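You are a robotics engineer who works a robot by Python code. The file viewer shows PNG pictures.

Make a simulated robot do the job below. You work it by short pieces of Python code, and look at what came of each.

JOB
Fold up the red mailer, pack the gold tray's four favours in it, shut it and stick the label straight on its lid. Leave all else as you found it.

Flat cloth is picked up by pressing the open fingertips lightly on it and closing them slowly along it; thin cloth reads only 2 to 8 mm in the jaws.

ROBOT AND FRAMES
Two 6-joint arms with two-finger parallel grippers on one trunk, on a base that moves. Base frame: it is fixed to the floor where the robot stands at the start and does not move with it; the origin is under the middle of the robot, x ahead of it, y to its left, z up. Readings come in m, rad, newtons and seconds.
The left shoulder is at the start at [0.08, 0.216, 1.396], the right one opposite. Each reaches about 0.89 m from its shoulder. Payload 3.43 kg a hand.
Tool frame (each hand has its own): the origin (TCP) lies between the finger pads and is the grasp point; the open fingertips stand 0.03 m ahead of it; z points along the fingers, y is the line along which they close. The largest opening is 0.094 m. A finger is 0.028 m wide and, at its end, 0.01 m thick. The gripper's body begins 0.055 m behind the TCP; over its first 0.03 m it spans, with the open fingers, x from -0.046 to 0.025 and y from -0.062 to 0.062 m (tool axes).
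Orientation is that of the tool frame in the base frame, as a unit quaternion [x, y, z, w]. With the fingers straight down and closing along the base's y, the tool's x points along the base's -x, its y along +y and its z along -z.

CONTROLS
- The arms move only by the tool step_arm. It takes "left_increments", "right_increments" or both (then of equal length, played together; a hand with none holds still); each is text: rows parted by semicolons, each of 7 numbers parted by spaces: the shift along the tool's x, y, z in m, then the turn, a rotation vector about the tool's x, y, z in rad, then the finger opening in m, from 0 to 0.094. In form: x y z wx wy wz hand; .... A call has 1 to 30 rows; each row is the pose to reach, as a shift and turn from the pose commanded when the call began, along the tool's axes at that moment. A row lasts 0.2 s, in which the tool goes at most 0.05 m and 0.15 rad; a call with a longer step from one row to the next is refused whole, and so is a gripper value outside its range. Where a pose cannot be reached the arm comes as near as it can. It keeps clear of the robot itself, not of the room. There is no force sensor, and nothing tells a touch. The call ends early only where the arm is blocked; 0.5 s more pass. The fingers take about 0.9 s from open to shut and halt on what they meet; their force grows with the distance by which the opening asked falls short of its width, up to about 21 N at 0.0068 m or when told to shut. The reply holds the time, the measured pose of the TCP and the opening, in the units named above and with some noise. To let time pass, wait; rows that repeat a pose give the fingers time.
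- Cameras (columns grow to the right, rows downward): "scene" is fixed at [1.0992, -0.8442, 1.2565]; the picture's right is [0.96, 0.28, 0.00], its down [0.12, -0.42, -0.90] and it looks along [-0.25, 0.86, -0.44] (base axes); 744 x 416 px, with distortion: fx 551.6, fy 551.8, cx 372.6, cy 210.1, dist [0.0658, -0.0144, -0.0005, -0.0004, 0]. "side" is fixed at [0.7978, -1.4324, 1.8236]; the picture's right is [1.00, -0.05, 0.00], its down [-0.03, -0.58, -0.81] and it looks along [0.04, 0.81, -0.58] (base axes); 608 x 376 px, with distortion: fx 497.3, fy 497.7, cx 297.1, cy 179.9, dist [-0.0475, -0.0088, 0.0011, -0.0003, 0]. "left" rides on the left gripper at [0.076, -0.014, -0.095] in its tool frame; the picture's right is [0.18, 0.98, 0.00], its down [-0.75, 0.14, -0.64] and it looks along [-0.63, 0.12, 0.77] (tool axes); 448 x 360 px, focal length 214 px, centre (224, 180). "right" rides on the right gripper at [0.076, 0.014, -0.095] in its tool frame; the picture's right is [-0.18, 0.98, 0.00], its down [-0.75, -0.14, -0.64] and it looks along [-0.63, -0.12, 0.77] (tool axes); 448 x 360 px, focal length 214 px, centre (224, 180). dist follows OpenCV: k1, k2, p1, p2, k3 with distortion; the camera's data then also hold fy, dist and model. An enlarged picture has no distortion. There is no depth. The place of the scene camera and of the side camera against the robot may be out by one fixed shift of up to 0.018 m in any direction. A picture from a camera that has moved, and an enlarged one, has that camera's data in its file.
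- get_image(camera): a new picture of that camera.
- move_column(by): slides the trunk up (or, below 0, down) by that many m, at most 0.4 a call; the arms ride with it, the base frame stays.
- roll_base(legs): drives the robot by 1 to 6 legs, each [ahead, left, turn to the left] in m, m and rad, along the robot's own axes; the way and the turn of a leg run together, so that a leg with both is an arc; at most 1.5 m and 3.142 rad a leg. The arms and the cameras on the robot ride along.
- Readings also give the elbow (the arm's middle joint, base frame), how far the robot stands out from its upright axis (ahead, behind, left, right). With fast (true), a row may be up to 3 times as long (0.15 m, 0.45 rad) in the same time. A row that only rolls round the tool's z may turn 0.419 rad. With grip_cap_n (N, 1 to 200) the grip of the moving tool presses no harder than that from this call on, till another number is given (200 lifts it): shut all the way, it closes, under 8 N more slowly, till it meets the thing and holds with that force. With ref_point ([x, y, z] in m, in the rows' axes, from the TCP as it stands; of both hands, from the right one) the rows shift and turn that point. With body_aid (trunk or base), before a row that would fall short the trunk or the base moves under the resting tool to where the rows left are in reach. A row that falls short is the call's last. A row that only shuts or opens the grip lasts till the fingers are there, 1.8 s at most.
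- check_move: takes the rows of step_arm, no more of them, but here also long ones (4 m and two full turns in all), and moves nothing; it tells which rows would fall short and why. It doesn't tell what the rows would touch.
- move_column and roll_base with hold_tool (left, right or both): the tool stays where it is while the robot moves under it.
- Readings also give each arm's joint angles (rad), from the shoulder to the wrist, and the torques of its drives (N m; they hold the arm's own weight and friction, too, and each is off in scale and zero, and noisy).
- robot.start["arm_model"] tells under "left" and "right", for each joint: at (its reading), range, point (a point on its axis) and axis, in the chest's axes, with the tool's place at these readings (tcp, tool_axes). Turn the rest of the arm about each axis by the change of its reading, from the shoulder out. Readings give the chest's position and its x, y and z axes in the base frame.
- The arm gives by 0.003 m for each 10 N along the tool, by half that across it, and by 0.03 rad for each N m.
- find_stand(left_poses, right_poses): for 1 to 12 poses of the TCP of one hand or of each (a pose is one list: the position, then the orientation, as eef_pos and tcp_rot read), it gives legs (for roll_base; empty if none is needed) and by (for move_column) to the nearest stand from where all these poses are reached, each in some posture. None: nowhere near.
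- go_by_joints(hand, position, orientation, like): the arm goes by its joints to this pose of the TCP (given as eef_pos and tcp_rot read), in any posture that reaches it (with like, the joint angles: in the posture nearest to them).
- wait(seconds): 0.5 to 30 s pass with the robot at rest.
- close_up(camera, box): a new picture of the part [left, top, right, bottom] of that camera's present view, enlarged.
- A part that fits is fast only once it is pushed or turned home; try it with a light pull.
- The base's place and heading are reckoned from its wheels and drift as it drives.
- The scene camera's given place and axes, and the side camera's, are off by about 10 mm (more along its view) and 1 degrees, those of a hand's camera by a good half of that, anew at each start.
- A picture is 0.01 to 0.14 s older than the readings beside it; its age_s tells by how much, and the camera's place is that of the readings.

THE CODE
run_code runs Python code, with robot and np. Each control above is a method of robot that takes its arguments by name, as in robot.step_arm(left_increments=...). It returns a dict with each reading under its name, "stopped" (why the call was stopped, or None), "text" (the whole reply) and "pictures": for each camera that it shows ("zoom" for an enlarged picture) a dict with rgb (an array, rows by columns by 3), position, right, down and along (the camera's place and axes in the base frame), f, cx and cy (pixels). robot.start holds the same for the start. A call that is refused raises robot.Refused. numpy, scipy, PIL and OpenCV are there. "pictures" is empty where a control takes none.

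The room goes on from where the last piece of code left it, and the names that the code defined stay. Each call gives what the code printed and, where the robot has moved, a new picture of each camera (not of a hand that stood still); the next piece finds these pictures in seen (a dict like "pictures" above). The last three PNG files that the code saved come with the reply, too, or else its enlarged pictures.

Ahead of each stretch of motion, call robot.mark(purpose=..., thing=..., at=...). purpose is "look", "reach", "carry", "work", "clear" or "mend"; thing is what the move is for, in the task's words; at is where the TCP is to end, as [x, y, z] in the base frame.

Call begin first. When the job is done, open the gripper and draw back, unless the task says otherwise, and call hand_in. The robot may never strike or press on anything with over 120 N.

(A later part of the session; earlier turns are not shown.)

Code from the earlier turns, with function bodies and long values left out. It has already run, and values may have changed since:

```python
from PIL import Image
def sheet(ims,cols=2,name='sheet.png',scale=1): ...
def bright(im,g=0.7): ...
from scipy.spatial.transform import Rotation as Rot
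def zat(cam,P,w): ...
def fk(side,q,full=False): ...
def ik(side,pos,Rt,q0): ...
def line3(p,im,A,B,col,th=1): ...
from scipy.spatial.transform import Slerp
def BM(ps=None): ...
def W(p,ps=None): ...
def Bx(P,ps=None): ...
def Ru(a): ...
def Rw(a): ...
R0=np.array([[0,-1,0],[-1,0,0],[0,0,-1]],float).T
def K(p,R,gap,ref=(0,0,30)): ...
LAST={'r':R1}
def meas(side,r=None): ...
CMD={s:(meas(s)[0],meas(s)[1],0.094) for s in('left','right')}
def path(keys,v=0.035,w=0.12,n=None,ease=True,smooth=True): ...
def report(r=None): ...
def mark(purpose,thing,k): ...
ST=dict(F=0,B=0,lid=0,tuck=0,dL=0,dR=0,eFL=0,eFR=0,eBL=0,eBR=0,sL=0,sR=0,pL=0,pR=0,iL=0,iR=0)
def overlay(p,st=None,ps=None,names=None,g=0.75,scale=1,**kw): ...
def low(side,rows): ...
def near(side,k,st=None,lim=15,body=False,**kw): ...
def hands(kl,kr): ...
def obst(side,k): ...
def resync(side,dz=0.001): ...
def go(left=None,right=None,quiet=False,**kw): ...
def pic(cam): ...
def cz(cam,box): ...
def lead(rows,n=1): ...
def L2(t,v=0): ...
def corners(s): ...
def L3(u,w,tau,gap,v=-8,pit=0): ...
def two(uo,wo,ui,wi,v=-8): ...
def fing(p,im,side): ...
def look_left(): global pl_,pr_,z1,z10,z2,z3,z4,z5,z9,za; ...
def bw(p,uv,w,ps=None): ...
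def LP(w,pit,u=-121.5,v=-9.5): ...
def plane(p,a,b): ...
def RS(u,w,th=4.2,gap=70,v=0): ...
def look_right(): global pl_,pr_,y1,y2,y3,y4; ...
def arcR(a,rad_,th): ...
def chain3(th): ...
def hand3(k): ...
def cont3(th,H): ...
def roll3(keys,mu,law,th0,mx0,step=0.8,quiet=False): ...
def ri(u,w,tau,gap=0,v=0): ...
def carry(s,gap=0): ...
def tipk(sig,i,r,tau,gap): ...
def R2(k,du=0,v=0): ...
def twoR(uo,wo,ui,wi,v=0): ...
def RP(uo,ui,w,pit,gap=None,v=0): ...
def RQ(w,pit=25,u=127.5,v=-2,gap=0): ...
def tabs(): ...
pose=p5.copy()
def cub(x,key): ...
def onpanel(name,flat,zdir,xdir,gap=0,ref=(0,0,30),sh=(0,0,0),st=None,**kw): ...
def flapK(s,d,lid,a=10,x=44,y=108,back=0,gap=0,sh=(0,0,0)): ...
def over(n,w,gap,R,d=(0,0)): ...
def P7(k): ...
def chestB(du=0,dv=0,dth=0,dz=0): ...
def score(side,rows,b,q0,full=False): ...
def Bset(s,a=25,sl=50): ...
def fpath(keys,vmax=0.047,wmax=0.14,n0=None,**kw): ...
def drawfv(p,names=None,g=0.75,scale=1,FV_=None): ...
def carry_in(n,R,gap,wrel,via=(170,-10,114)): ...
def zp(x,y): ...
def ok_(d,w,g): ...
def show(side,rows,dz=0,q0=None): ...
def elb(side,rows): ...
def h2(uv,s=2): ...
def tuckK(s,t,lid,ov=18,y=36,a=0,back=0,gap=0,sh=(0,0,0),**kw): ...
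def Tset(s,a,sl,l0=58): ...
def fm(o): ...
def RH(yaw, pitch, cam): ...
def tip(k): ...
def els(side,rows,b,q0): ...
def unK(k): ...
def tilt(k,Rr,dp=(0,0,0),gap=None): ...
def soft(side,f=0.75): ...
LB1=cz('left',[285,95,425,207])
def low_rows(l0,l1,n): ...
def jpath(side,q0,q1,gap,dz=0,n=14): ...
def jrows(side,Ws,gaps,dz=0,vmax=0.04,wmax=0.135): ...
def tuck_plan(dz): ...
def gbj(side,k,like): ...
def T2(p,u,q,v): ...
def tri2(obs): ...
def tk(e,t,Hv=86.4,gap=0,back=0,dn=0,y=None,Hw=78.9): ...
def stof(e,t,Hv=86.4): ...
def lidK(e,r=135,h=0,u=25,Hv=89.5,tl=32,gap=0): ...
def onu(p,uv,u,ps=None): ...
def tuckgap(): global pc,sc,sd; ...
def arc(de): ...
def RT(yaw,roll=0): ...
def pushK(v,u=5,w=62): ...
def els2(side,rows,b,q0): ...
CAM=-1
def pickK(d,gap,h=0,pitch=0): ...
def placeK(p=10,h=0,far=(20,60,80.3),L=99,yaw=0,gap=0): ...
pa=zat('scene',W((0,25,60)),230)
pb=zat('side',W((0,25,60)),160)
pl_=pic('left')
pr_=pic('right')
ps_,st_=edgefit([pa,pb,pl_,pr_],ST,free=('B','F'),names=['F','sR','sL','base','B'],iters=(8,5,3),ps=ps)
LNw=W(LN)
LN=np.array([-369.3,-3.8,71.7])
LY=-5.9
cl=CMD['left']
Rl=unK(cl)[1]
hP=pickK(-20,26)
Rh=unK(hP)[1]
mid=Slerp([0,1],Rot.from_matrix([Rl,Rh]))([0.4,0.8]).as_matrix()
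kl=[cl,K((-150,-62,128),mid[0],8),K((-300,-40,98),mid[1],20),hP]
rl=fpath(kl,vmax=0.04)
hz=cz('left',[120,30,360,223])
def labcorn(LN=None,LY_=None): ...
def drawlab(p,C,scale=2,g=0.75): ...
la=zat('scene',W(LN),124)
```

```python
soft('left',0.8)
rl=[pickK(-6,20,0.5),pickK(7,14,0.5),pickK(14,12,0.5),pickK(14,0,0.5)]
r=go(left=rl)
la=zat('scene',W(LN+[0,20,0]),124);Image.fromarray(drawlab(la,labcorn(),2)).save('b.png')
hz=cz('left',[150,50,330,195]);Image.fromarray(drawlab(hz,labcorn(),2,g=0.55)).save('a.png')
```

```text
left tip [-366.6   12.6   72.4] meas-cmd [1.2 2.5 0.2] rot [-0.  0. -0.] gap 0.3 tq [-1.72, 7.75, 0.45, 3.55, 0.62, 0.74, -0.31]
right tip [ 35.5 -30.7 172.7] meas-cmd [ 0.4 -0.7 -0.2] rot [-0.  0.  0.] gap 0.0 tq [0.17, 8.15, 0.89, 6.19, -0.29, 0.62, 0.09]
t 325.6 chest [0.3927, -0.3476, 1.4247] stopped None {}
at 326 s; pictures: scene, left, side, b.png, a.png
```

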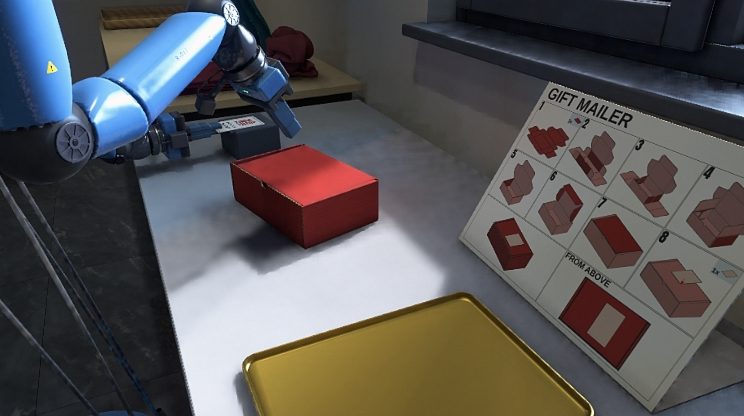

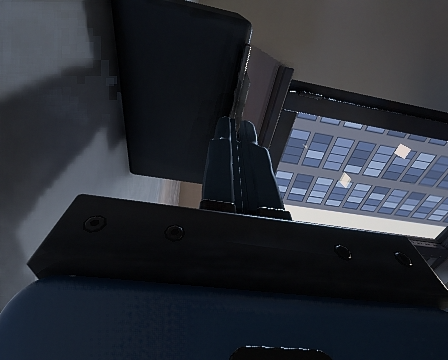

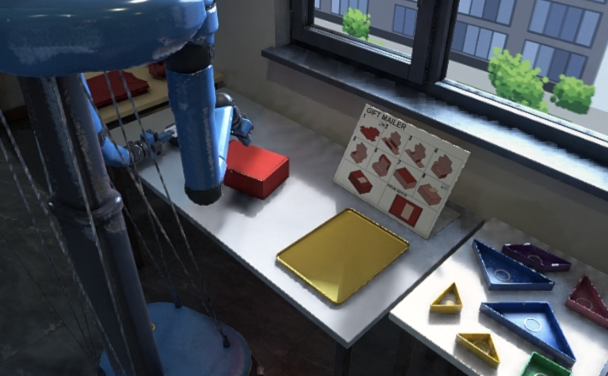

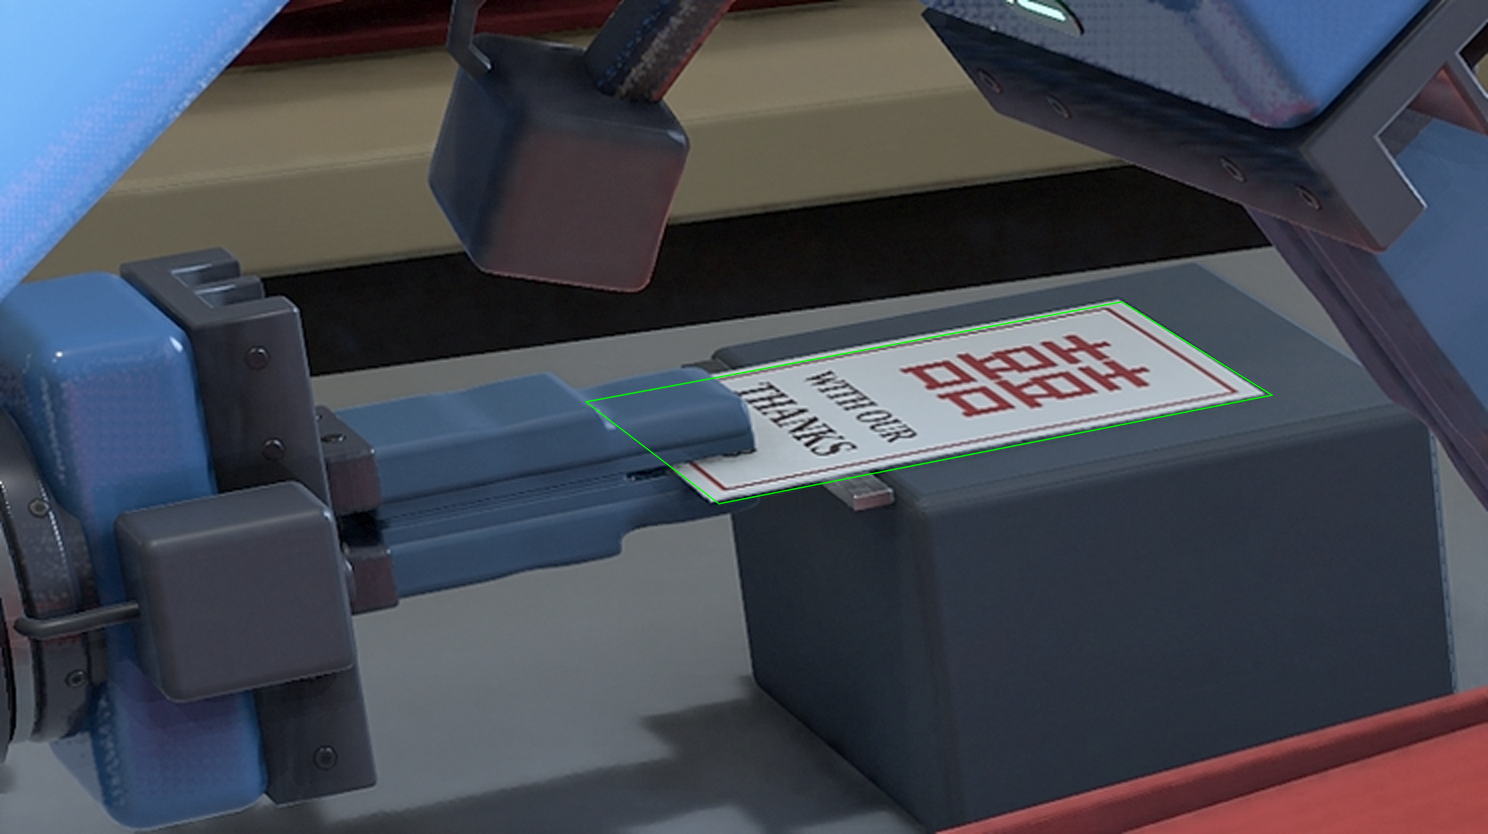

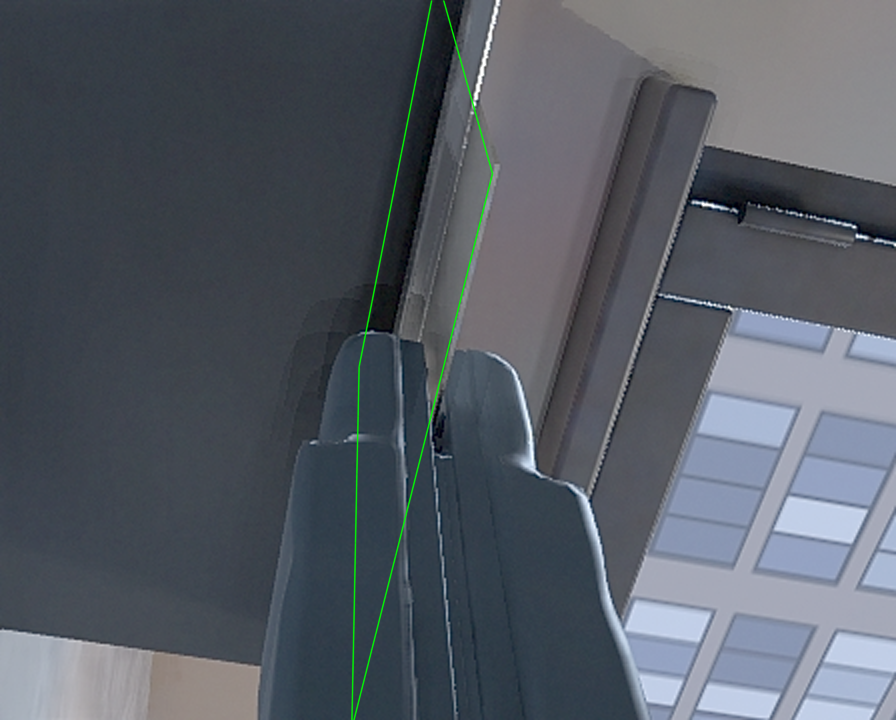

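```python
m=meas('left');LH=np.array([m[1].T@(W(c)-m[0])*1000 for c in labcorn()]);print(LH.round(1))
soft('left',0.5)
def labnow(k=None):
    k=meas('left') if k is None else k
    return [Bx(k[0]+k[1]@c/1000).reshape(3) for c in LH]
rl=[pickK(13,0,3),pickK(9,0,9),pickK(3,0,18),pickK(-3,0,28)]
mark('carry','label',placeK(10))
r=go(left=rl)
la=zat('scene',W(LN+[0,30,15]),124);Image.fromarray(drawlab(la,labnow(),2)).save('b.png')
hz=cz('left',[150,20,330,165]);Image.fromarray(drawlab(hz,labnow(),2,g=0.55)).save('a.png')
```

```text
[[ 39.   -0.7  13.4]
 [-37.   -0.7  13.4]
 [-37.   -0.7 127.9]
 [ 39.   -0.7 127.9]]
left tip [-370.6   -7.3   99.2] meas-cmd [-1.  -0.5 -0.4] rot [-0.2 -0.  -0. ] gap 0.2 tq [-1.35, 7.13, 0.3, 4.35, 0.68, 1.04, -0.33]
right tip [ 35.7 -30.8 172.6] meas-cmd [ 0.6 -0.7 -0.3] rot [-0.  0.  0.] gap 0.0 tq [-0.2, 8.31, 0.95, 6.32, -0.31, 0.59, 0.1]
t 326.8 chest [0.3928, -0.3477, 1.4247] stopped None {}
at 327 s; pictures: scene, left, side, b.png, a.png
```

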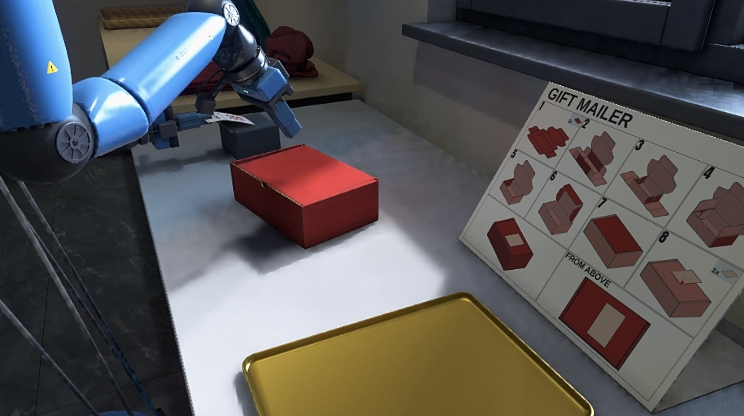

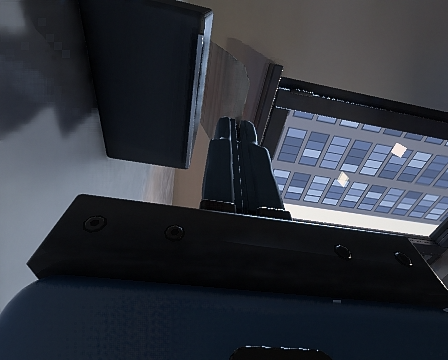

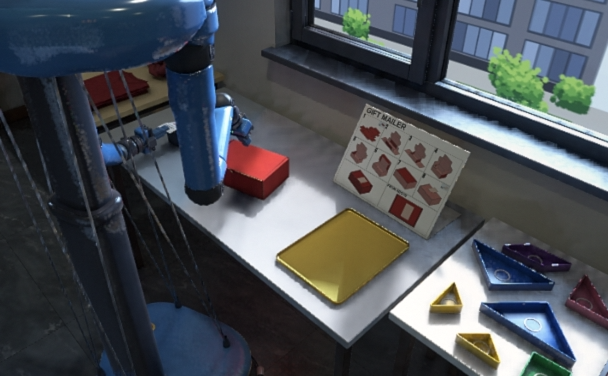

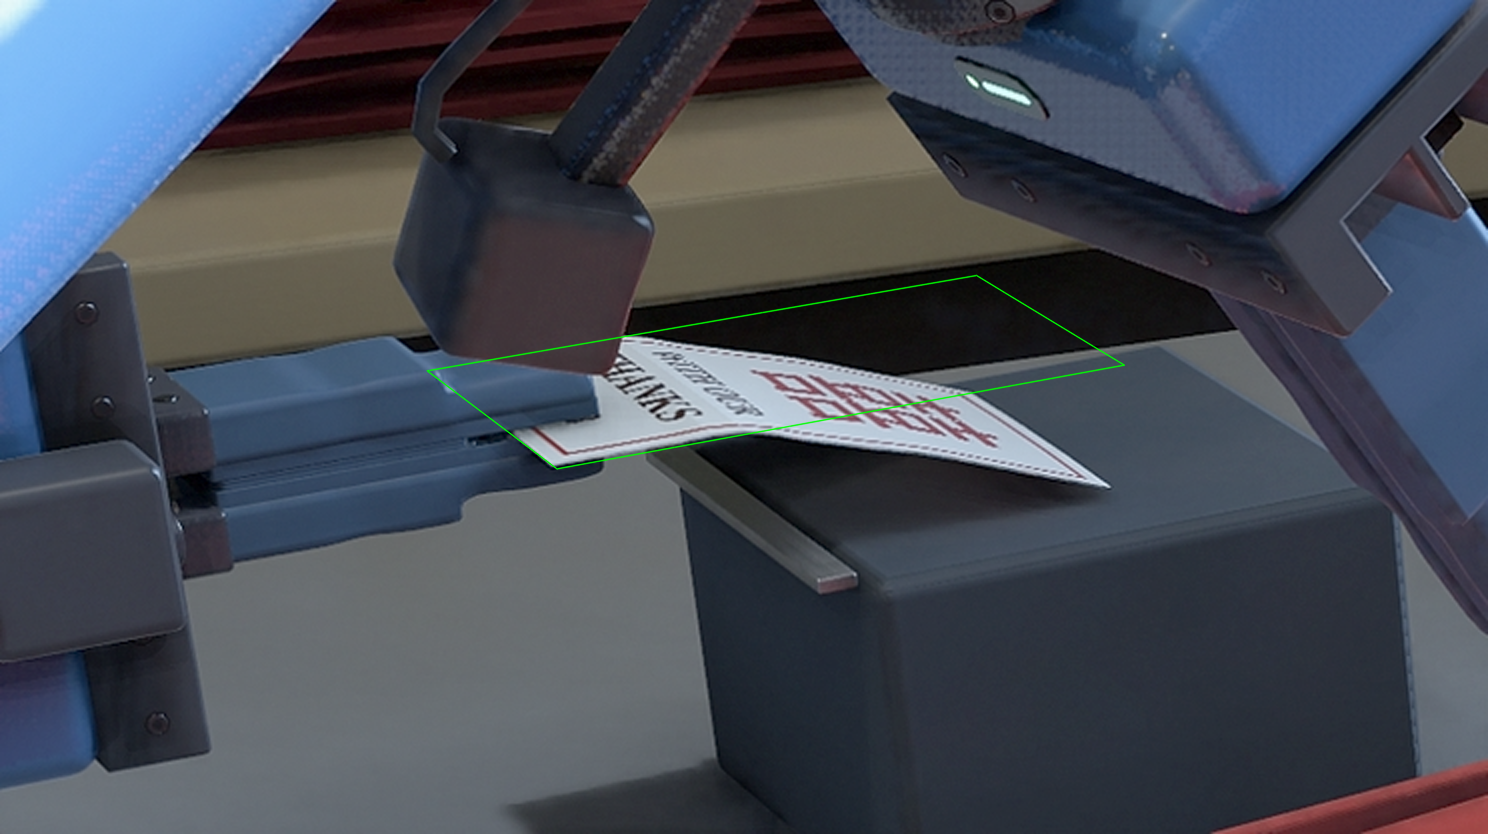

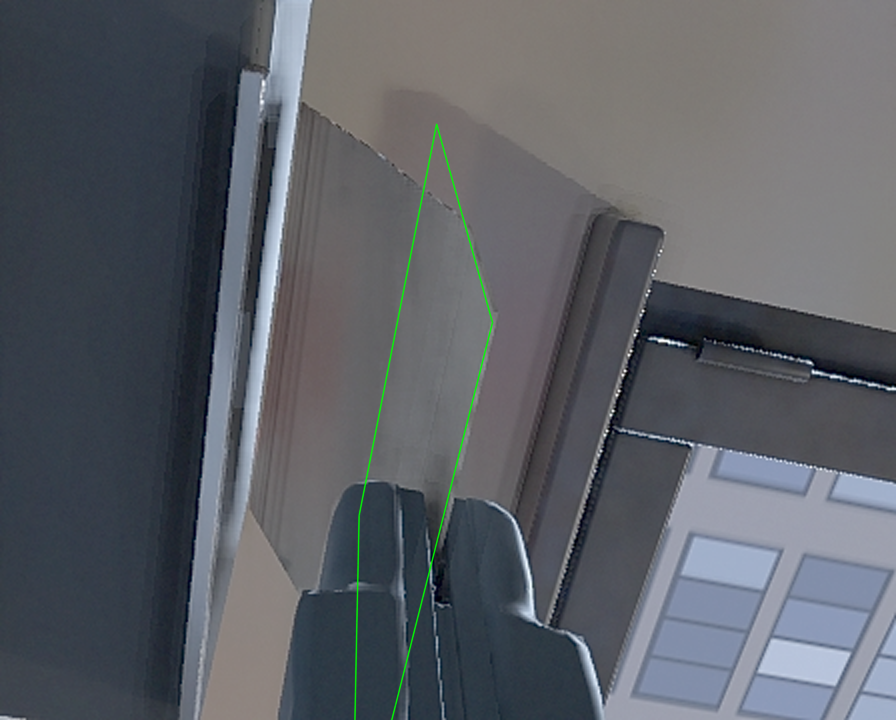

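```python
def handK(u,v,w,p=5,yaw=0,gap=0): return K((u,v,w),RH(yaw,p,CAM),gap)
def pressK(u,v,w,gap=0,tl=8): return K((u,v,w),Ru(tl)@R0,gap)
cl=CMD['left'];cr=CMD['right']
kl=[cl,handK(-345,-15,122,-1,-5.5),handK(-220,-22,135,-4,-4),handK(-90,-27,137,-1,-2),handK(22,-30,132,4)]
rl=fpath(kl,vmax=0.036)
kr=[cr,K((55,10,165),Ru(22)@R0,0),pressK(45,48,145,tl=14)]
rr=path(kr,n=8)
_=show('left',rl);_=show('right',rr)
print([(hands(k,rr[min(i,7)]),near('left',k,lim=20)) for i,k in enumerate(rl)])
_=show('right',[pressK(21,42,110),pressK(21,42,82),pressK(21,3,82),pressK(21,-35,82),pressK(21,-35,110)])
print(hands(handK(22,-37,93,6),pressK(21,42,82)),near('left',handK(22,-37,93,6,gap=6),lim=15))
```

```text
left 14 rows maxerr 0.0000 minmargin 0.28 maxdq 0.35 lowest elbow [-238. -465.  298.] q end [-1.02  0.03  0.    1.16  1.37  0.95 -2.72]
[-356.  -12.  115.] [ 0.47 -0.11  0.    1.18 -1.02  0.82 -0.73] el 228 wr 454 e 0.0
[-337.  -17.  124.] [ 0.42 -0.16  0.    1.25 -0.96  0.77 -0.76] el 216 wr 436 e 0.0
[-312.  -20.  128.] [ 0.32 -0.2   0.    1.29 -0.84  0.71 -0.85] el 209 wr 413 e 0.0
[-281.  -21.  131.] [ 0.19 -0.23  0.    1.32 -0.65  0.64 -1.01] el 209 wr 388 e 0.0
[-247.  -21.  133.] [ 0.02 -0.25  0.    1.33 -0.36  0.58 -1.25] el 216 wr 363 e 0.0
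[-213.  -22.  135.] [-0.15 -0.26  0.    1.33 -0.03  0.56 -1.55] el 225 wr 338 e 0.0
[-179.  -24.  136.] [-0.33 -0.26  0.    1.35  0.32  0.55 -1.86] el 235 wr 315 e 0.0
[-144.  -25.  137.] [-0.49 -0.24  0.    1.35  0.64  0.6  -2.14] el 242 wr 295 e 0.0
[-111.  -26.  137.] [-0.63 -0.21  0.    1.34  0.87  0.67 -2.34] el 243 wr 279 e 0.0
[-79. -27. 137.] [-0.75 -0.16  0.    1.31  1.04  0.74 -2.48] el 240 wr 267 e 0.0
[-48. -28. 136.] [-0.85 -0.12  0.    1.28  1.17  0.81 -2.58] el 232 wr 260 e 0.0
[-21. -29. 135.] [-0.92 -0.07  0.    1.25  1.27  0.86 -2.65] el 223 wr 257 e 0.0
[  2. -30. 133.] [-0.98 -0.02  0.    1.2   1.33  0.91 -2.69] el 213 wr 257 e 0.0
[ 22. -30. 132.] [-1.02  0.03  0.    1.16  1.37  0.95 -2.72] el 204 wr 259 e 0.0
right 8 rows maxerr 0.0000 minmargin 0.38 maxdq 0.07 lowest elbow [ 189. -418.  298.] q end [-0.24  0.24  0.    1.62 -0.08 -1.63  0.32]
[ 41. -23. 172.] [-0.38 -0.1   0.    2.03 -0.21 -1.44  0.4 ] el 230 wr 384 e 0.0
[ 47. -14. 171.] [-0.34 -0.06  0.    2.   -0.19 -1.48  0.38] el 231 wr 401 e 0.0
[ 52.  -3. 169.] [-0.31 -0.01  0.    1.95 -0.16 -1.53  0.36] el 234 wr 422 e 0.0
[ 55.   8. 166.] [-0.28  0.04  0.    1.9  -0.14 -1.57  0.35] el 240 wr 443 e 0.0
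[ 55.  18. 162.] [-0.26  0.1   0.    1.83 -0.12 -1.6   0.34] el 247 wr 464 e 0.0
[ 52.  30. 156.] [-0.25  0.15  0.    1.76 -0.1  -1.62  0.33] el 256 wr 484 e 0.0
[ 49.  40. 150.] [-0.24  0.2   0.    1.69 -0.09 -1.63  0.32] el 264 wr 502 e 0.0
[ 45.  48. 145.] [-0.24  0.24  0.    1.62 -0.08 -1.63  0.32] el 271 wr 515 e 0.0
[(329, {}), (316, {}), (298, {}), (274, {}), (244, {}), (210, {}), (176, {}), (145, {}), (116, {}), (88, {}), (66, {}), (55, {}), (54, {}), (54, {})]
right 5 rows maxerr 0.0000 minmargin 0.33 maxdq 0.61 lowest elbow [ 159. -356.  305.] q end [-0.35  0.1   0.    1.7  -0.06 -1.68  0.44]
[ 21.  42. 110.] [-0.28  0.3   0.    1.44 -0.05 -1.61  0.37] el 279 wr 531 e 0.0
[21. 42. 82.] [-0.28  0.3   0.    1.35 -0.05 -1.52  0.37] el 279 wr 531 e 0.0
[21.  3. 82.] [-0.31  0.19  0.    1.5  -0.06 -1.56  0.41] el 257 wr 492 e 0.0
[ 21. -35.  82.] [-0.35  0.09  0.    1.62 -0.06 -1.59  0.44] el 241 wr 454 e 0.0
[ 21. -35. 110.] [-0.35  0.1   0.    1.7  -0.06 -1.68  0.44] el 242 wr 454 e 0.0
50 {'F': 1, 'lid': 4, 'tuck': 6}
at 327 s; pictures: none, as the robot has not moved
```

```python
r=go(left=rl,right=rr)
pa=zat('scene',W((20,0,100)),170);Image.fromarray(bright(pa['rgb'],0.65)).resize((1488,834),Image.BICUBIC).save('a.png')
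pr_=pic('right');pl_=pic('left')
sheet([overlay(pl_,names=['lid'],scale=2),overlay(pr_,names=['lid'],scale=2)],2,'t.png')
pb=zat('side',W((20,0,100)),110);Image.fromarray(bright(pb['rgb'],0.65)).resize((1216,756),Image.BICUBIC).save('b.png')
```

```text
left tip [ 17.2 -28.8 130.7] meas-cmd [-4.8  1.2 -1.5] rot [ 0.4 -0.   0.1] gap 0.2 tq [-0.89, 7.77, 0.21, 5.13, -0.79, 0.49, -0.25]
right tip [ 44.7  47.8 145.5] meas-cmd [-0.1 -0.2  0.5] rot [-0.1  0.3 -0. ] gap 0.0 tq [-0.21, 16.36, 0.92, 5.98, -0.1, 0.36, 0.09]
t 330.2 chest [0.3926, -0.3473, 1.4247] stopped None {}
!!! time_s: 330.2
left_eef_pos: [0.6787, 0.0162, 0.8953]
left_tcp_rot: [0.212, 0.698, 0.655, 0.199]
left_finger_gap: 0.0002
left_joint angles: [-1.014, 0.021, 0.0, 1.162, 1.36, 0.948, -2.709]
left_joint torques: [-0.89, 7.77, 0.21, 5.13, -0.79, 0.49, -0.25]
left_elbow: [0.2871, -0.1684, 1.0632]
left hand out of reach, approached as far as the arm can: row 14 (row 14: the arm would meet the robot's body; short by 0.004 m and 0.0 rad)
right_eef_pos: [0.757, 0.0832, 0.9373]
right_tcp_rot: [-0.466, 0.876, 0.059, 0.106]
right_finger_gap: 0.0
right_joint angles: [-0.241, 0.236, 0.0, 1.627, -0.077, -1.632, 0.326]
right_joint torques: [-0.21, 16.36, 0.92, 5.98, -0.1, 0.36, 0.09]
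right_elbow: [0.6538, -0.2647, 1.0799]
left joints allow a turn about the tool's z of: [0.175, -5.585]
right joints allow a turn about the tool's z of: [2.618, -3.316]
trunk travel left (down, up): [-0.755, 0.085]
robot x, y, heading: [0.3936, -0.3484, 1.078]
stands out: [0.584, 0.351, 0.354, 0.372]
chest position: [0.3926, -0.3473, 1.4247]
chest axes: [[0.4737, 0.8807, -0.0002], [-0.8807, 0.4737, -0.0001], [0.0, 0.0002, 1.0]]
Traceback (most recent call last):
  File "code238", line 1, in <module>
    r=go(left=rl,right=rr)
  File "code50", line 15, in go
    if 'out of reach' in r['text'] or r['stopped']: print('!!!',r['text']);raise RuntimeError('fell short')
                                                                           ^^^^^^^^^^^^^^^^^^^^^^^^^^^^^^^^
RuntimeError: fell short
at 330 s; pictures: scene, right, left, side
```

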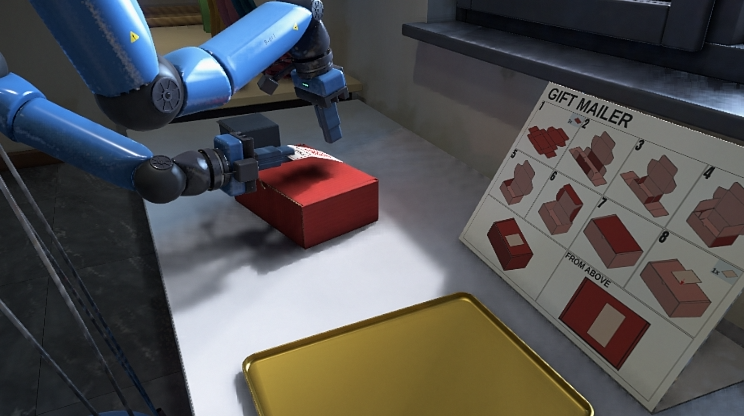

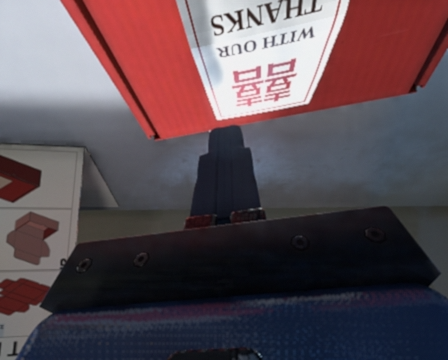

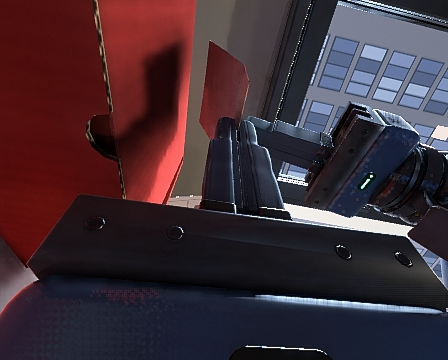

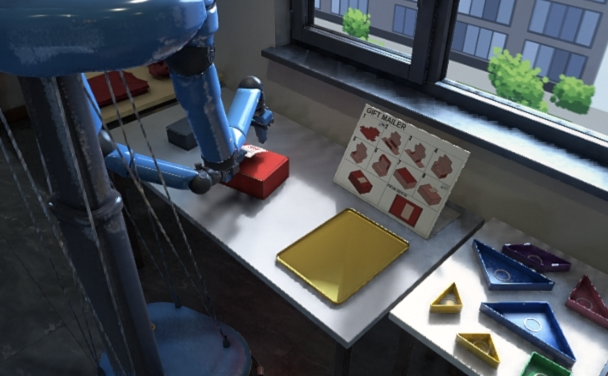

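```python
def fore(side,k,b,q0):
    c,A=chestB(*b);q,e,m=ik(side,A.T@(k[0]-c),A.T@k[1],q0);P=fk(side,q,True)[2]
    S_=np.vstack([np.linspace(P[3],P[4],12),np.linspace(P[4],P[5],20)]);d=np.hypot(S_[:,0],S_[:,1])*1000
    return round(d.min()),int(d.argmin()),round(d[0]),round(q[6],2),round(e,4)
q0=LAST['r']['left_joint angles']
print('now',fore('left',meas('left'),(0,0,0,0),q0))
for b in((0,0,0,0),(0,0,0,-0.03),(0,0,0,-0.06),(20,0,0,0),(35,0,0,0),(0,-20,0,0),(25,-15,0,0),(0,0,-5,0),(0,0,-10,0)):
    print(b,[fore('left',k,b,q0) for k in(handK(22,-30,125,4),handK(22,-37,95,8),handK(22,-60,99,8),handK(-20,-70,110,8))])
```

```text
now (182, 13, 205, np.float64(-2.7), np.float64(0.0))
(0, 0, 0, 0) [(180, 13, 202, np.float64(-2.69), np.float64(0.0)), (179, 13, 199, np.float64(-2.67), np.float64(0.0)), (170, 16, 205, np.float64(-2.71), np.float64(0.0)), (178, 19, 235, np.float64(-2.76), np.float64(0.0))]
(0, 0, 0, -0.03) [(180, 14, 210, np.float64(-2.82), np.float64(0.0)), (179, 14, 208, np.float64(-2.81), np.float64(0.0)), (170, 16, 215, np.float64(-2.84), np.float64(0.0)), (178, 19, 245, np.float64(-2.88), np.float64(0.0))]
(0, 0, 0, -0.06) [(180, 14, 216, np.float64(-2.95), np.float64(0.0)), (179, 15, 215, np.float64(-2.95), np.float64(0.0)), (170, 17, 223, np.float64(-2.97), np.float64(0.0)), (178, 20, 252, np.float64(-3.0), np.float64(0.0004))]
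(20, 0, 0, 0) [(186, 14, 211, np.float64(-2.69), np.float64(0.0)), (184, 14, 209, np.float64(-2.67), np.float64(0.0)), (175, 17, 216, np.float64(-2.71), np.float64(0.0)), (184, 20, 245, np.float64(-2.75), np.float64(0.0))]
(35, 0, 0, 0) [(190, 15, 218, np.float64(-2.68), np.float64(0.0)), (188, 15, 215, np.float64(-2.67), np.float64(0.0)), (180, 17, 224, np.float64(-2.71), np.float64(0.0)), (189, 20, 251, np.float64(-2.74), np.float64(0.0))]
(0, -20, 0, 0) [(187, 10, 199, np.float64(-2.66), np.float64(0.0)), (185, 10, 196, np.float64(-2.65), np.float64(0.0)), (177, 14, 201, np.float64(-2.69), np.float64(0.0)), (186, 17, 227, np.float64(-2.75), np.float64(0.0))]
(25, -15, 0, 0) [(192, 13, 210, np.float64(-2.67), np.float64(0.0)), (190, 13, 208, np.float64(-2.66), np.float64(0.0)), (183, 15, 214, np.float64(-2.7), np.float64(0.0)), (192, 18, 240, np.float64(-2.74), np.float64(0.0))]
(0, 0, -5, 0) [(187, 14, 212, np.float64(-2.7), np.float64(0.0)), (185, 14, 209, np.float64(-2.69), np.float64(0.0)), (176, 17, 215, np.float64(-2.72), np.float64(0.0)), (183, 20, 245, np.float64(-2.76), np.float64(0.0))]
(0, 0, -10, 0) [(194, 15, 221, np.float64(-2.72), np.float64(0.0)), (192, 15, 218, np.float64(-2.7), np.float64(0.0)), (183, 17, 225, np.float64(-2.73), np.float64(0.0)), (189, 21, 254, np.float64(-2.76), np.float64(0.0))]
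at 330 s; pictures: none, as the robot has not moved
```

```python
resync('left',0.001)
for b in((42,-32,0,0),):
    print(b,[fore('left',k,b,q0) for k in(handK(22,-30,125,4),handK(22,-37,95,8),handK(22,-60,99,8),handK(-20,-70,110,8))])
    print(fm(score('right',[pressK(45,48,145,tl=14),pressK(21,42,82),pressK(21,-35,82),pressK(21,-35,110)],b,LAST['r']['right_joint angles'])))
dW=BM()@np.array([0.042,-0.032,0]);th=LAST['r']['robot x, y, heading'][2]
leg=[float(dW[0]*np.cos(th)+dW[1]*np.sin(th)),float(-dW[0]*np.sin(th)+dW[1]*np.cos(th)),0.0];print(leg)
mark('carry','label',handK(22,-37,95,8))
r=robot.roll_base(legs=[leg],hold_tool='both');LAST['r']=r;print(r['stopped'],r['robot x, y, heading']);report()
pa=zat('scene',W((20,0,100)),170);Image.fromarray(bright(pa['rgb'],0.65)).resize((1488,834),Image.BICUBIC).save('a.png')
pr_=pic('right');pl_=pic('left')
Image.fromarray(overlay(pr_,names=['lid','sL','sR'],scale=3)).save('b.png');Image.fromarray(overlay(pl_,names=['lid','F'],scale=3)).save('c.png')
```

```text
(42, -32, 0, 0) [(201, 10, 213, np.float64(-2.64), np.float64(0.0)), (200, 10, 211, np.float64(-2.64), np.float64(0.0)), (193, 14, 217, np.float64(-2.68), np.float64(0.0)), (203, 17, 239, np.float64(-2.72), np.float64(0.0))]
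{'e': 0.0, 'm': 0.37, 'el': 253.0, 'wr': 484.0, 's6': 1.45, 'dq': 0.32}
[-0.03599318280894813, -0.038632768361607756, 0.0]
None [0.4082, -0.3955, 1.079]
left tip [ 16.5 -28.5 129.7] meas-cmd [-0.7  0.3 -2. ] rot [-0.1 -0.  -0. ] gap 0.2 tq [-1.6, 7.9, 0.11, 5.21, -0.68, 0.69, -0.25]
right tip [ 43.6  49.3 144.1] meas-cmd [-1.3  1.4 -0.9] rot [-0.2  0.2 -0.1] gap 0.0 tq [0.16, 18.4, 0.96, 6.35, -0.05, 0.2, 0.06]
t 332.0 chest [0.4098, -0.3962, 1.4246] stopped None {}
at 332 s; pictures: scene, side, a.png, b.png, c.png
```

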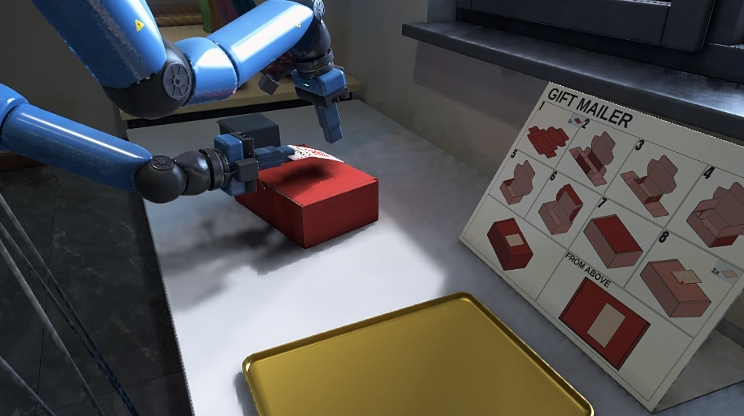

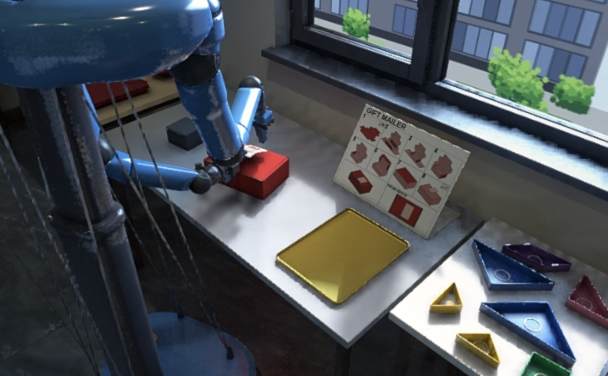

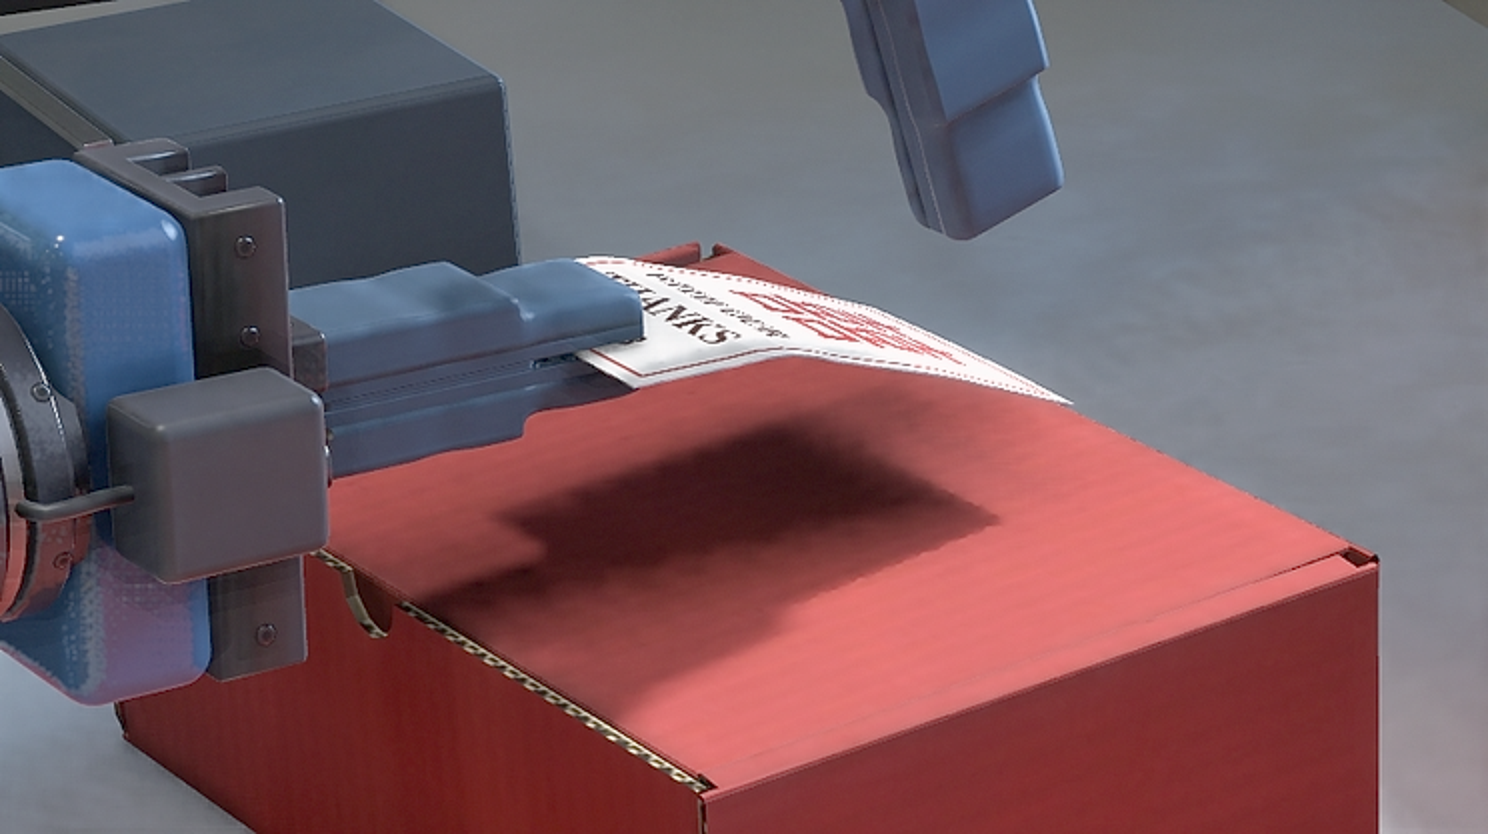

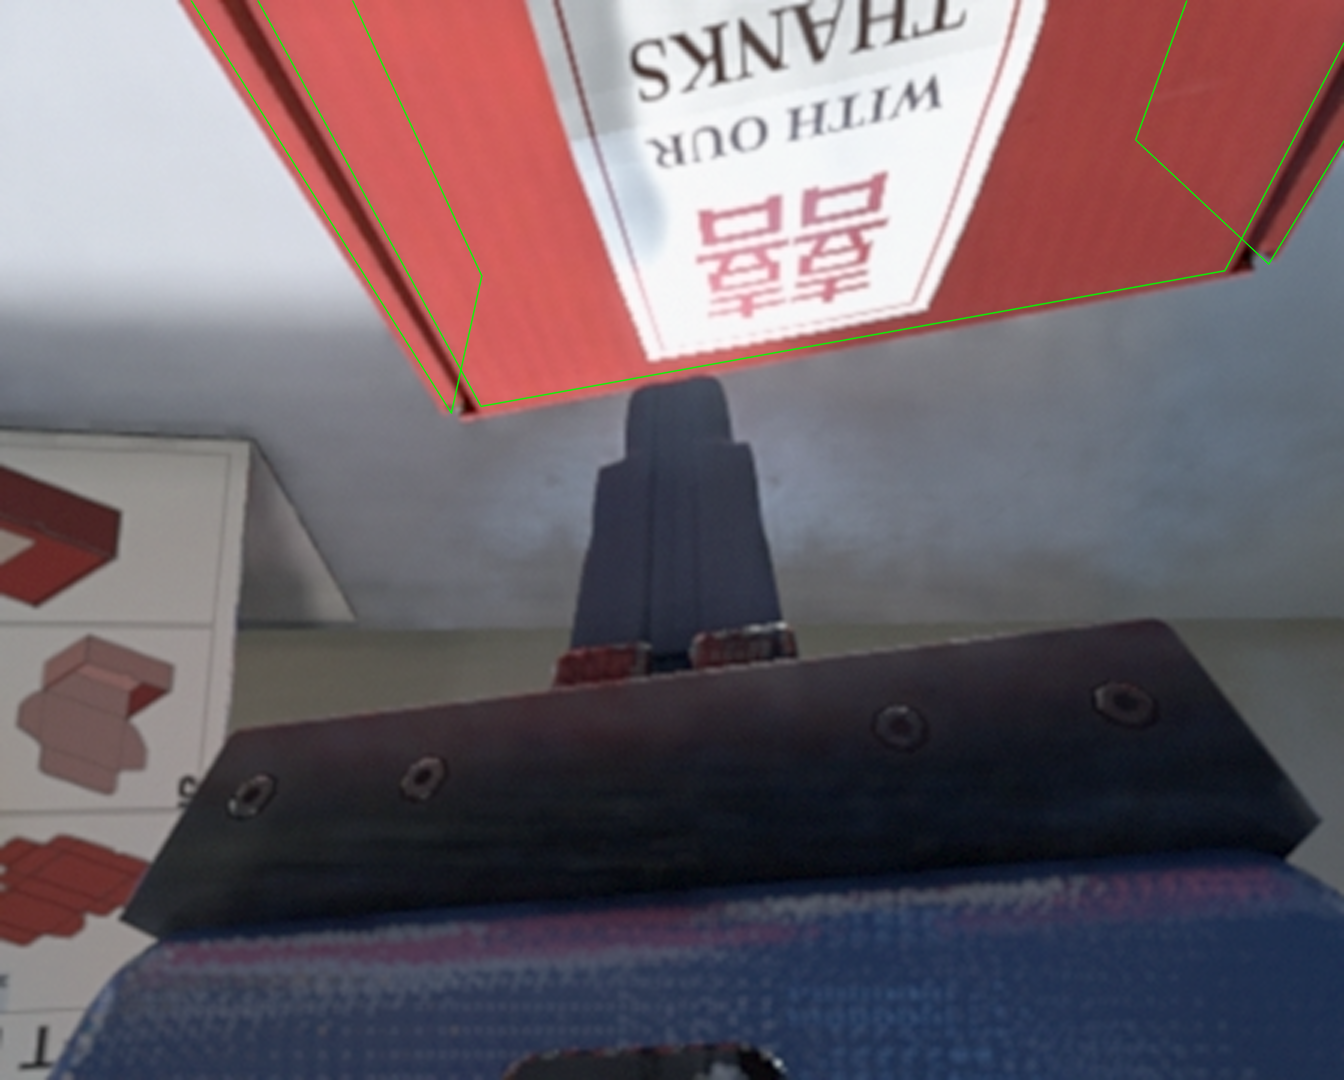

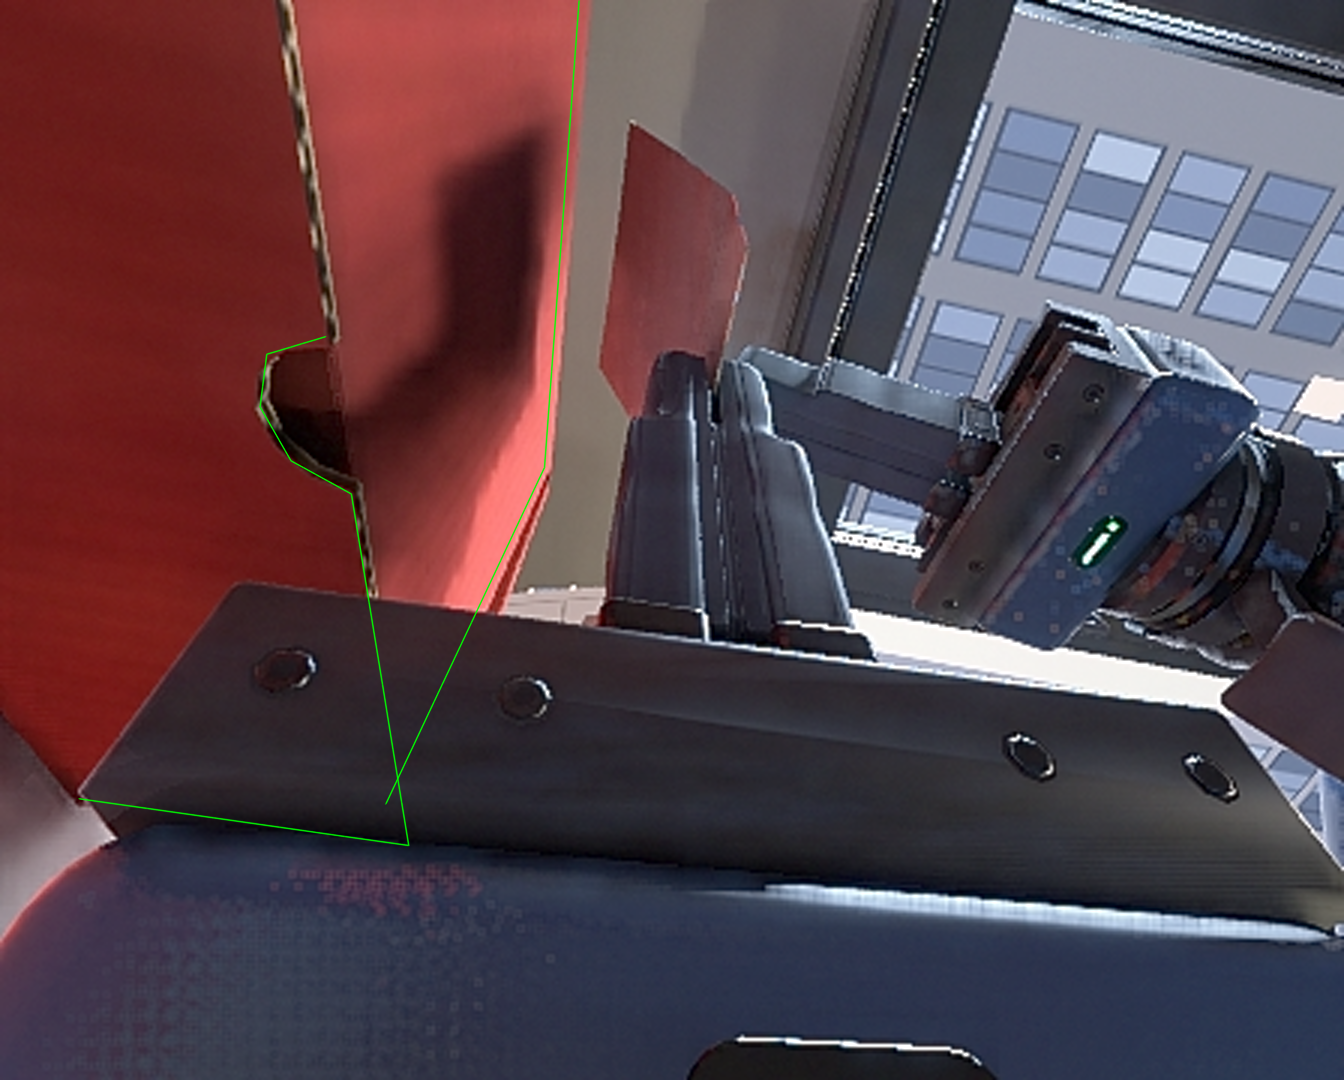

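```python
for nm,obs in(('far R',[(pr_,h2((648,362),3)),(pl_,h2((600,367),3)),(pa,h2((1074,404)))]),('far R hands',[(pr_,h2((648,362),3)),(pl_,h2((600,367),3))]),('far L',[(pr_,h2((926,311),3)),(pl_,h2((631,122),3))])):
    X,e=tri2(obs);print(nm,Bx(X).round(1),np.array(e))
for w in(80.5,82.5):
    print(w,[bw(pr_,h2(uv,3),w)[0] for uv in((480,414),(1230,276),(449,417),(1272,266),(180,0),(1343,155))])
print('near',[c.round(1) for c in labnow()[:2]],onu(pa,h2((636,388)),53.7).round(1),onu(pa,h2((790,357)),53.7).round(1),onu(pa,h2((935,368)),53.7).round(1),onu(pa,h2((1074,404)),53.7).round(1))
print('side edges at hand height',bw(pr_,h2((527,0),3),128)[0],bw(pr_,h2((1044,0),3),128)[0])
print('scene hinge',bw(pa,h2((1377,557)),80.5)[0],bw(pa,h2((716,246)),80.5)[0],'front',bw(pa,h2((706,797)),80.5)[0])
print('notch',bw(pl_,h2((335,340),3),80)[0],bw(pl_,h2((356,487),3),80)[0])
```

```text
far R [53.9 62.5 98.8] [0.6 0.3 0.5]
far R hands [54.2 63.3 98.6] [0.2 0.2]
far L [-22.1  63.1  98.7] [0.1 0.1]
80.5 [array([117.3,  85.8,  80.5]), array([-117.2,   85. ,   80.5]), array([128. ,  84.7,  80.5]), array([-128.1,   84.1,   80.5]), array([128.5, -29.5,  80.5]), array([-128.7,   53.4,   80.5])]
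82.5 [array([116.3,  84.1,  82.5]), array([-115.4,   83.3,   82.5]), array([126.8,  83. ,  82.5]), array([-126.1,   82.4,   82.5]), array([127.4, -29.8,  82.5]), array([-126.7,   52.1,   82.5])]
near [array([-22.4, -45.2, 130. ]), array([ 53.6, -45.1, 130.1])] [ 53.7 -45.9 130.4] [ 53.7  -9.2 127.6] [ 53.7  26.4 116. ] [53.7 62.  98.5]
side edges at hand height [ 53.4 -26.5 128. ] [-21.7 -11.5 128. ]
scene hinge [127.2  85.   80.5] [-122.    84.5   80.5] front [130.1 -83.3  80.5]
notch [-11.4 -79.3  80. ] [ 10.7 -79.8  80. ]
at 332 s; pictures: none, as the robot has not moved
```

```python
soft('left',0.6);soft('right',0.6)
UL=20.8;YW=0.2
rl=[handK(19.5,-29.5,126,5.5,YW),handK(UL,-30.3,120,7,YW),handK(UL,-31,115,8,YW),handK(UL,-33.1,110,8,YW),handK(UL,-34.9,104,8,YW),handK(UL,-36,99,8,YW),handK(UL,-36.5,95.5,8,YW)]
rr=path([CMD['right'],pressK(21,42,108,tl=8)],n=7)
print([fore('left',k,(0,0,0,0),LAST['r']['left_joint angles'])[0] for k in rl],near('left',rl[-1],lim=15),hands(rl[-1],rr[-1]))
r=go(left=rl,right=rr)
def labpics():
    global pa,pr_,pl_
    pa=zat('scene',W((20,0,85)),170);Image.fromarray(bright(pa['rgb'],0.65)).resize((1488,834),Image.BICUBIC).save('a.png')
    pr_=pic('right');pl_=pic('left')
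    T=[np.array([20.3+a,2.1+b,78.3+b*0.032]) for a,b in((-38,-57.2),(38,-57.2),(38,57.2),(-38,57.2))]
    Image.fromarray(drawlab(pr_,T,3)).save('b.png');Image.fromarray(drawlab(pl_,T,3)).save('c.png')
labpics()
```

```text
[202, 201, 201, 201, 200, 200, 200] {'F': 8, 'lid': 9, 'tuck': 13} 63
left tip [ 20.3 -38.3  96. ] meas-cmd [-0.6 -1.8  0.5] rot [-0.1  0.1 -0.1] gap 0.2 tq [-1.65, 7.76, 0.35, 5.15, -0.72, 0.72, -0.24]
right tip [ 20.7  42.6 108.8] meas-cmd [-0.3  0.5  0.8] rot [ 0.2 -0.  -0.2] gap 0.0 tq [0.06, 20.42, 0.94, 6.01, -0.1, 0.22, 0.09]
t 334.5 chest [0.4111, -0.3976, 1.424] stopped None {}
at 335 s; pictures: scene, right, left, side, a.png, b.png, c.png
```

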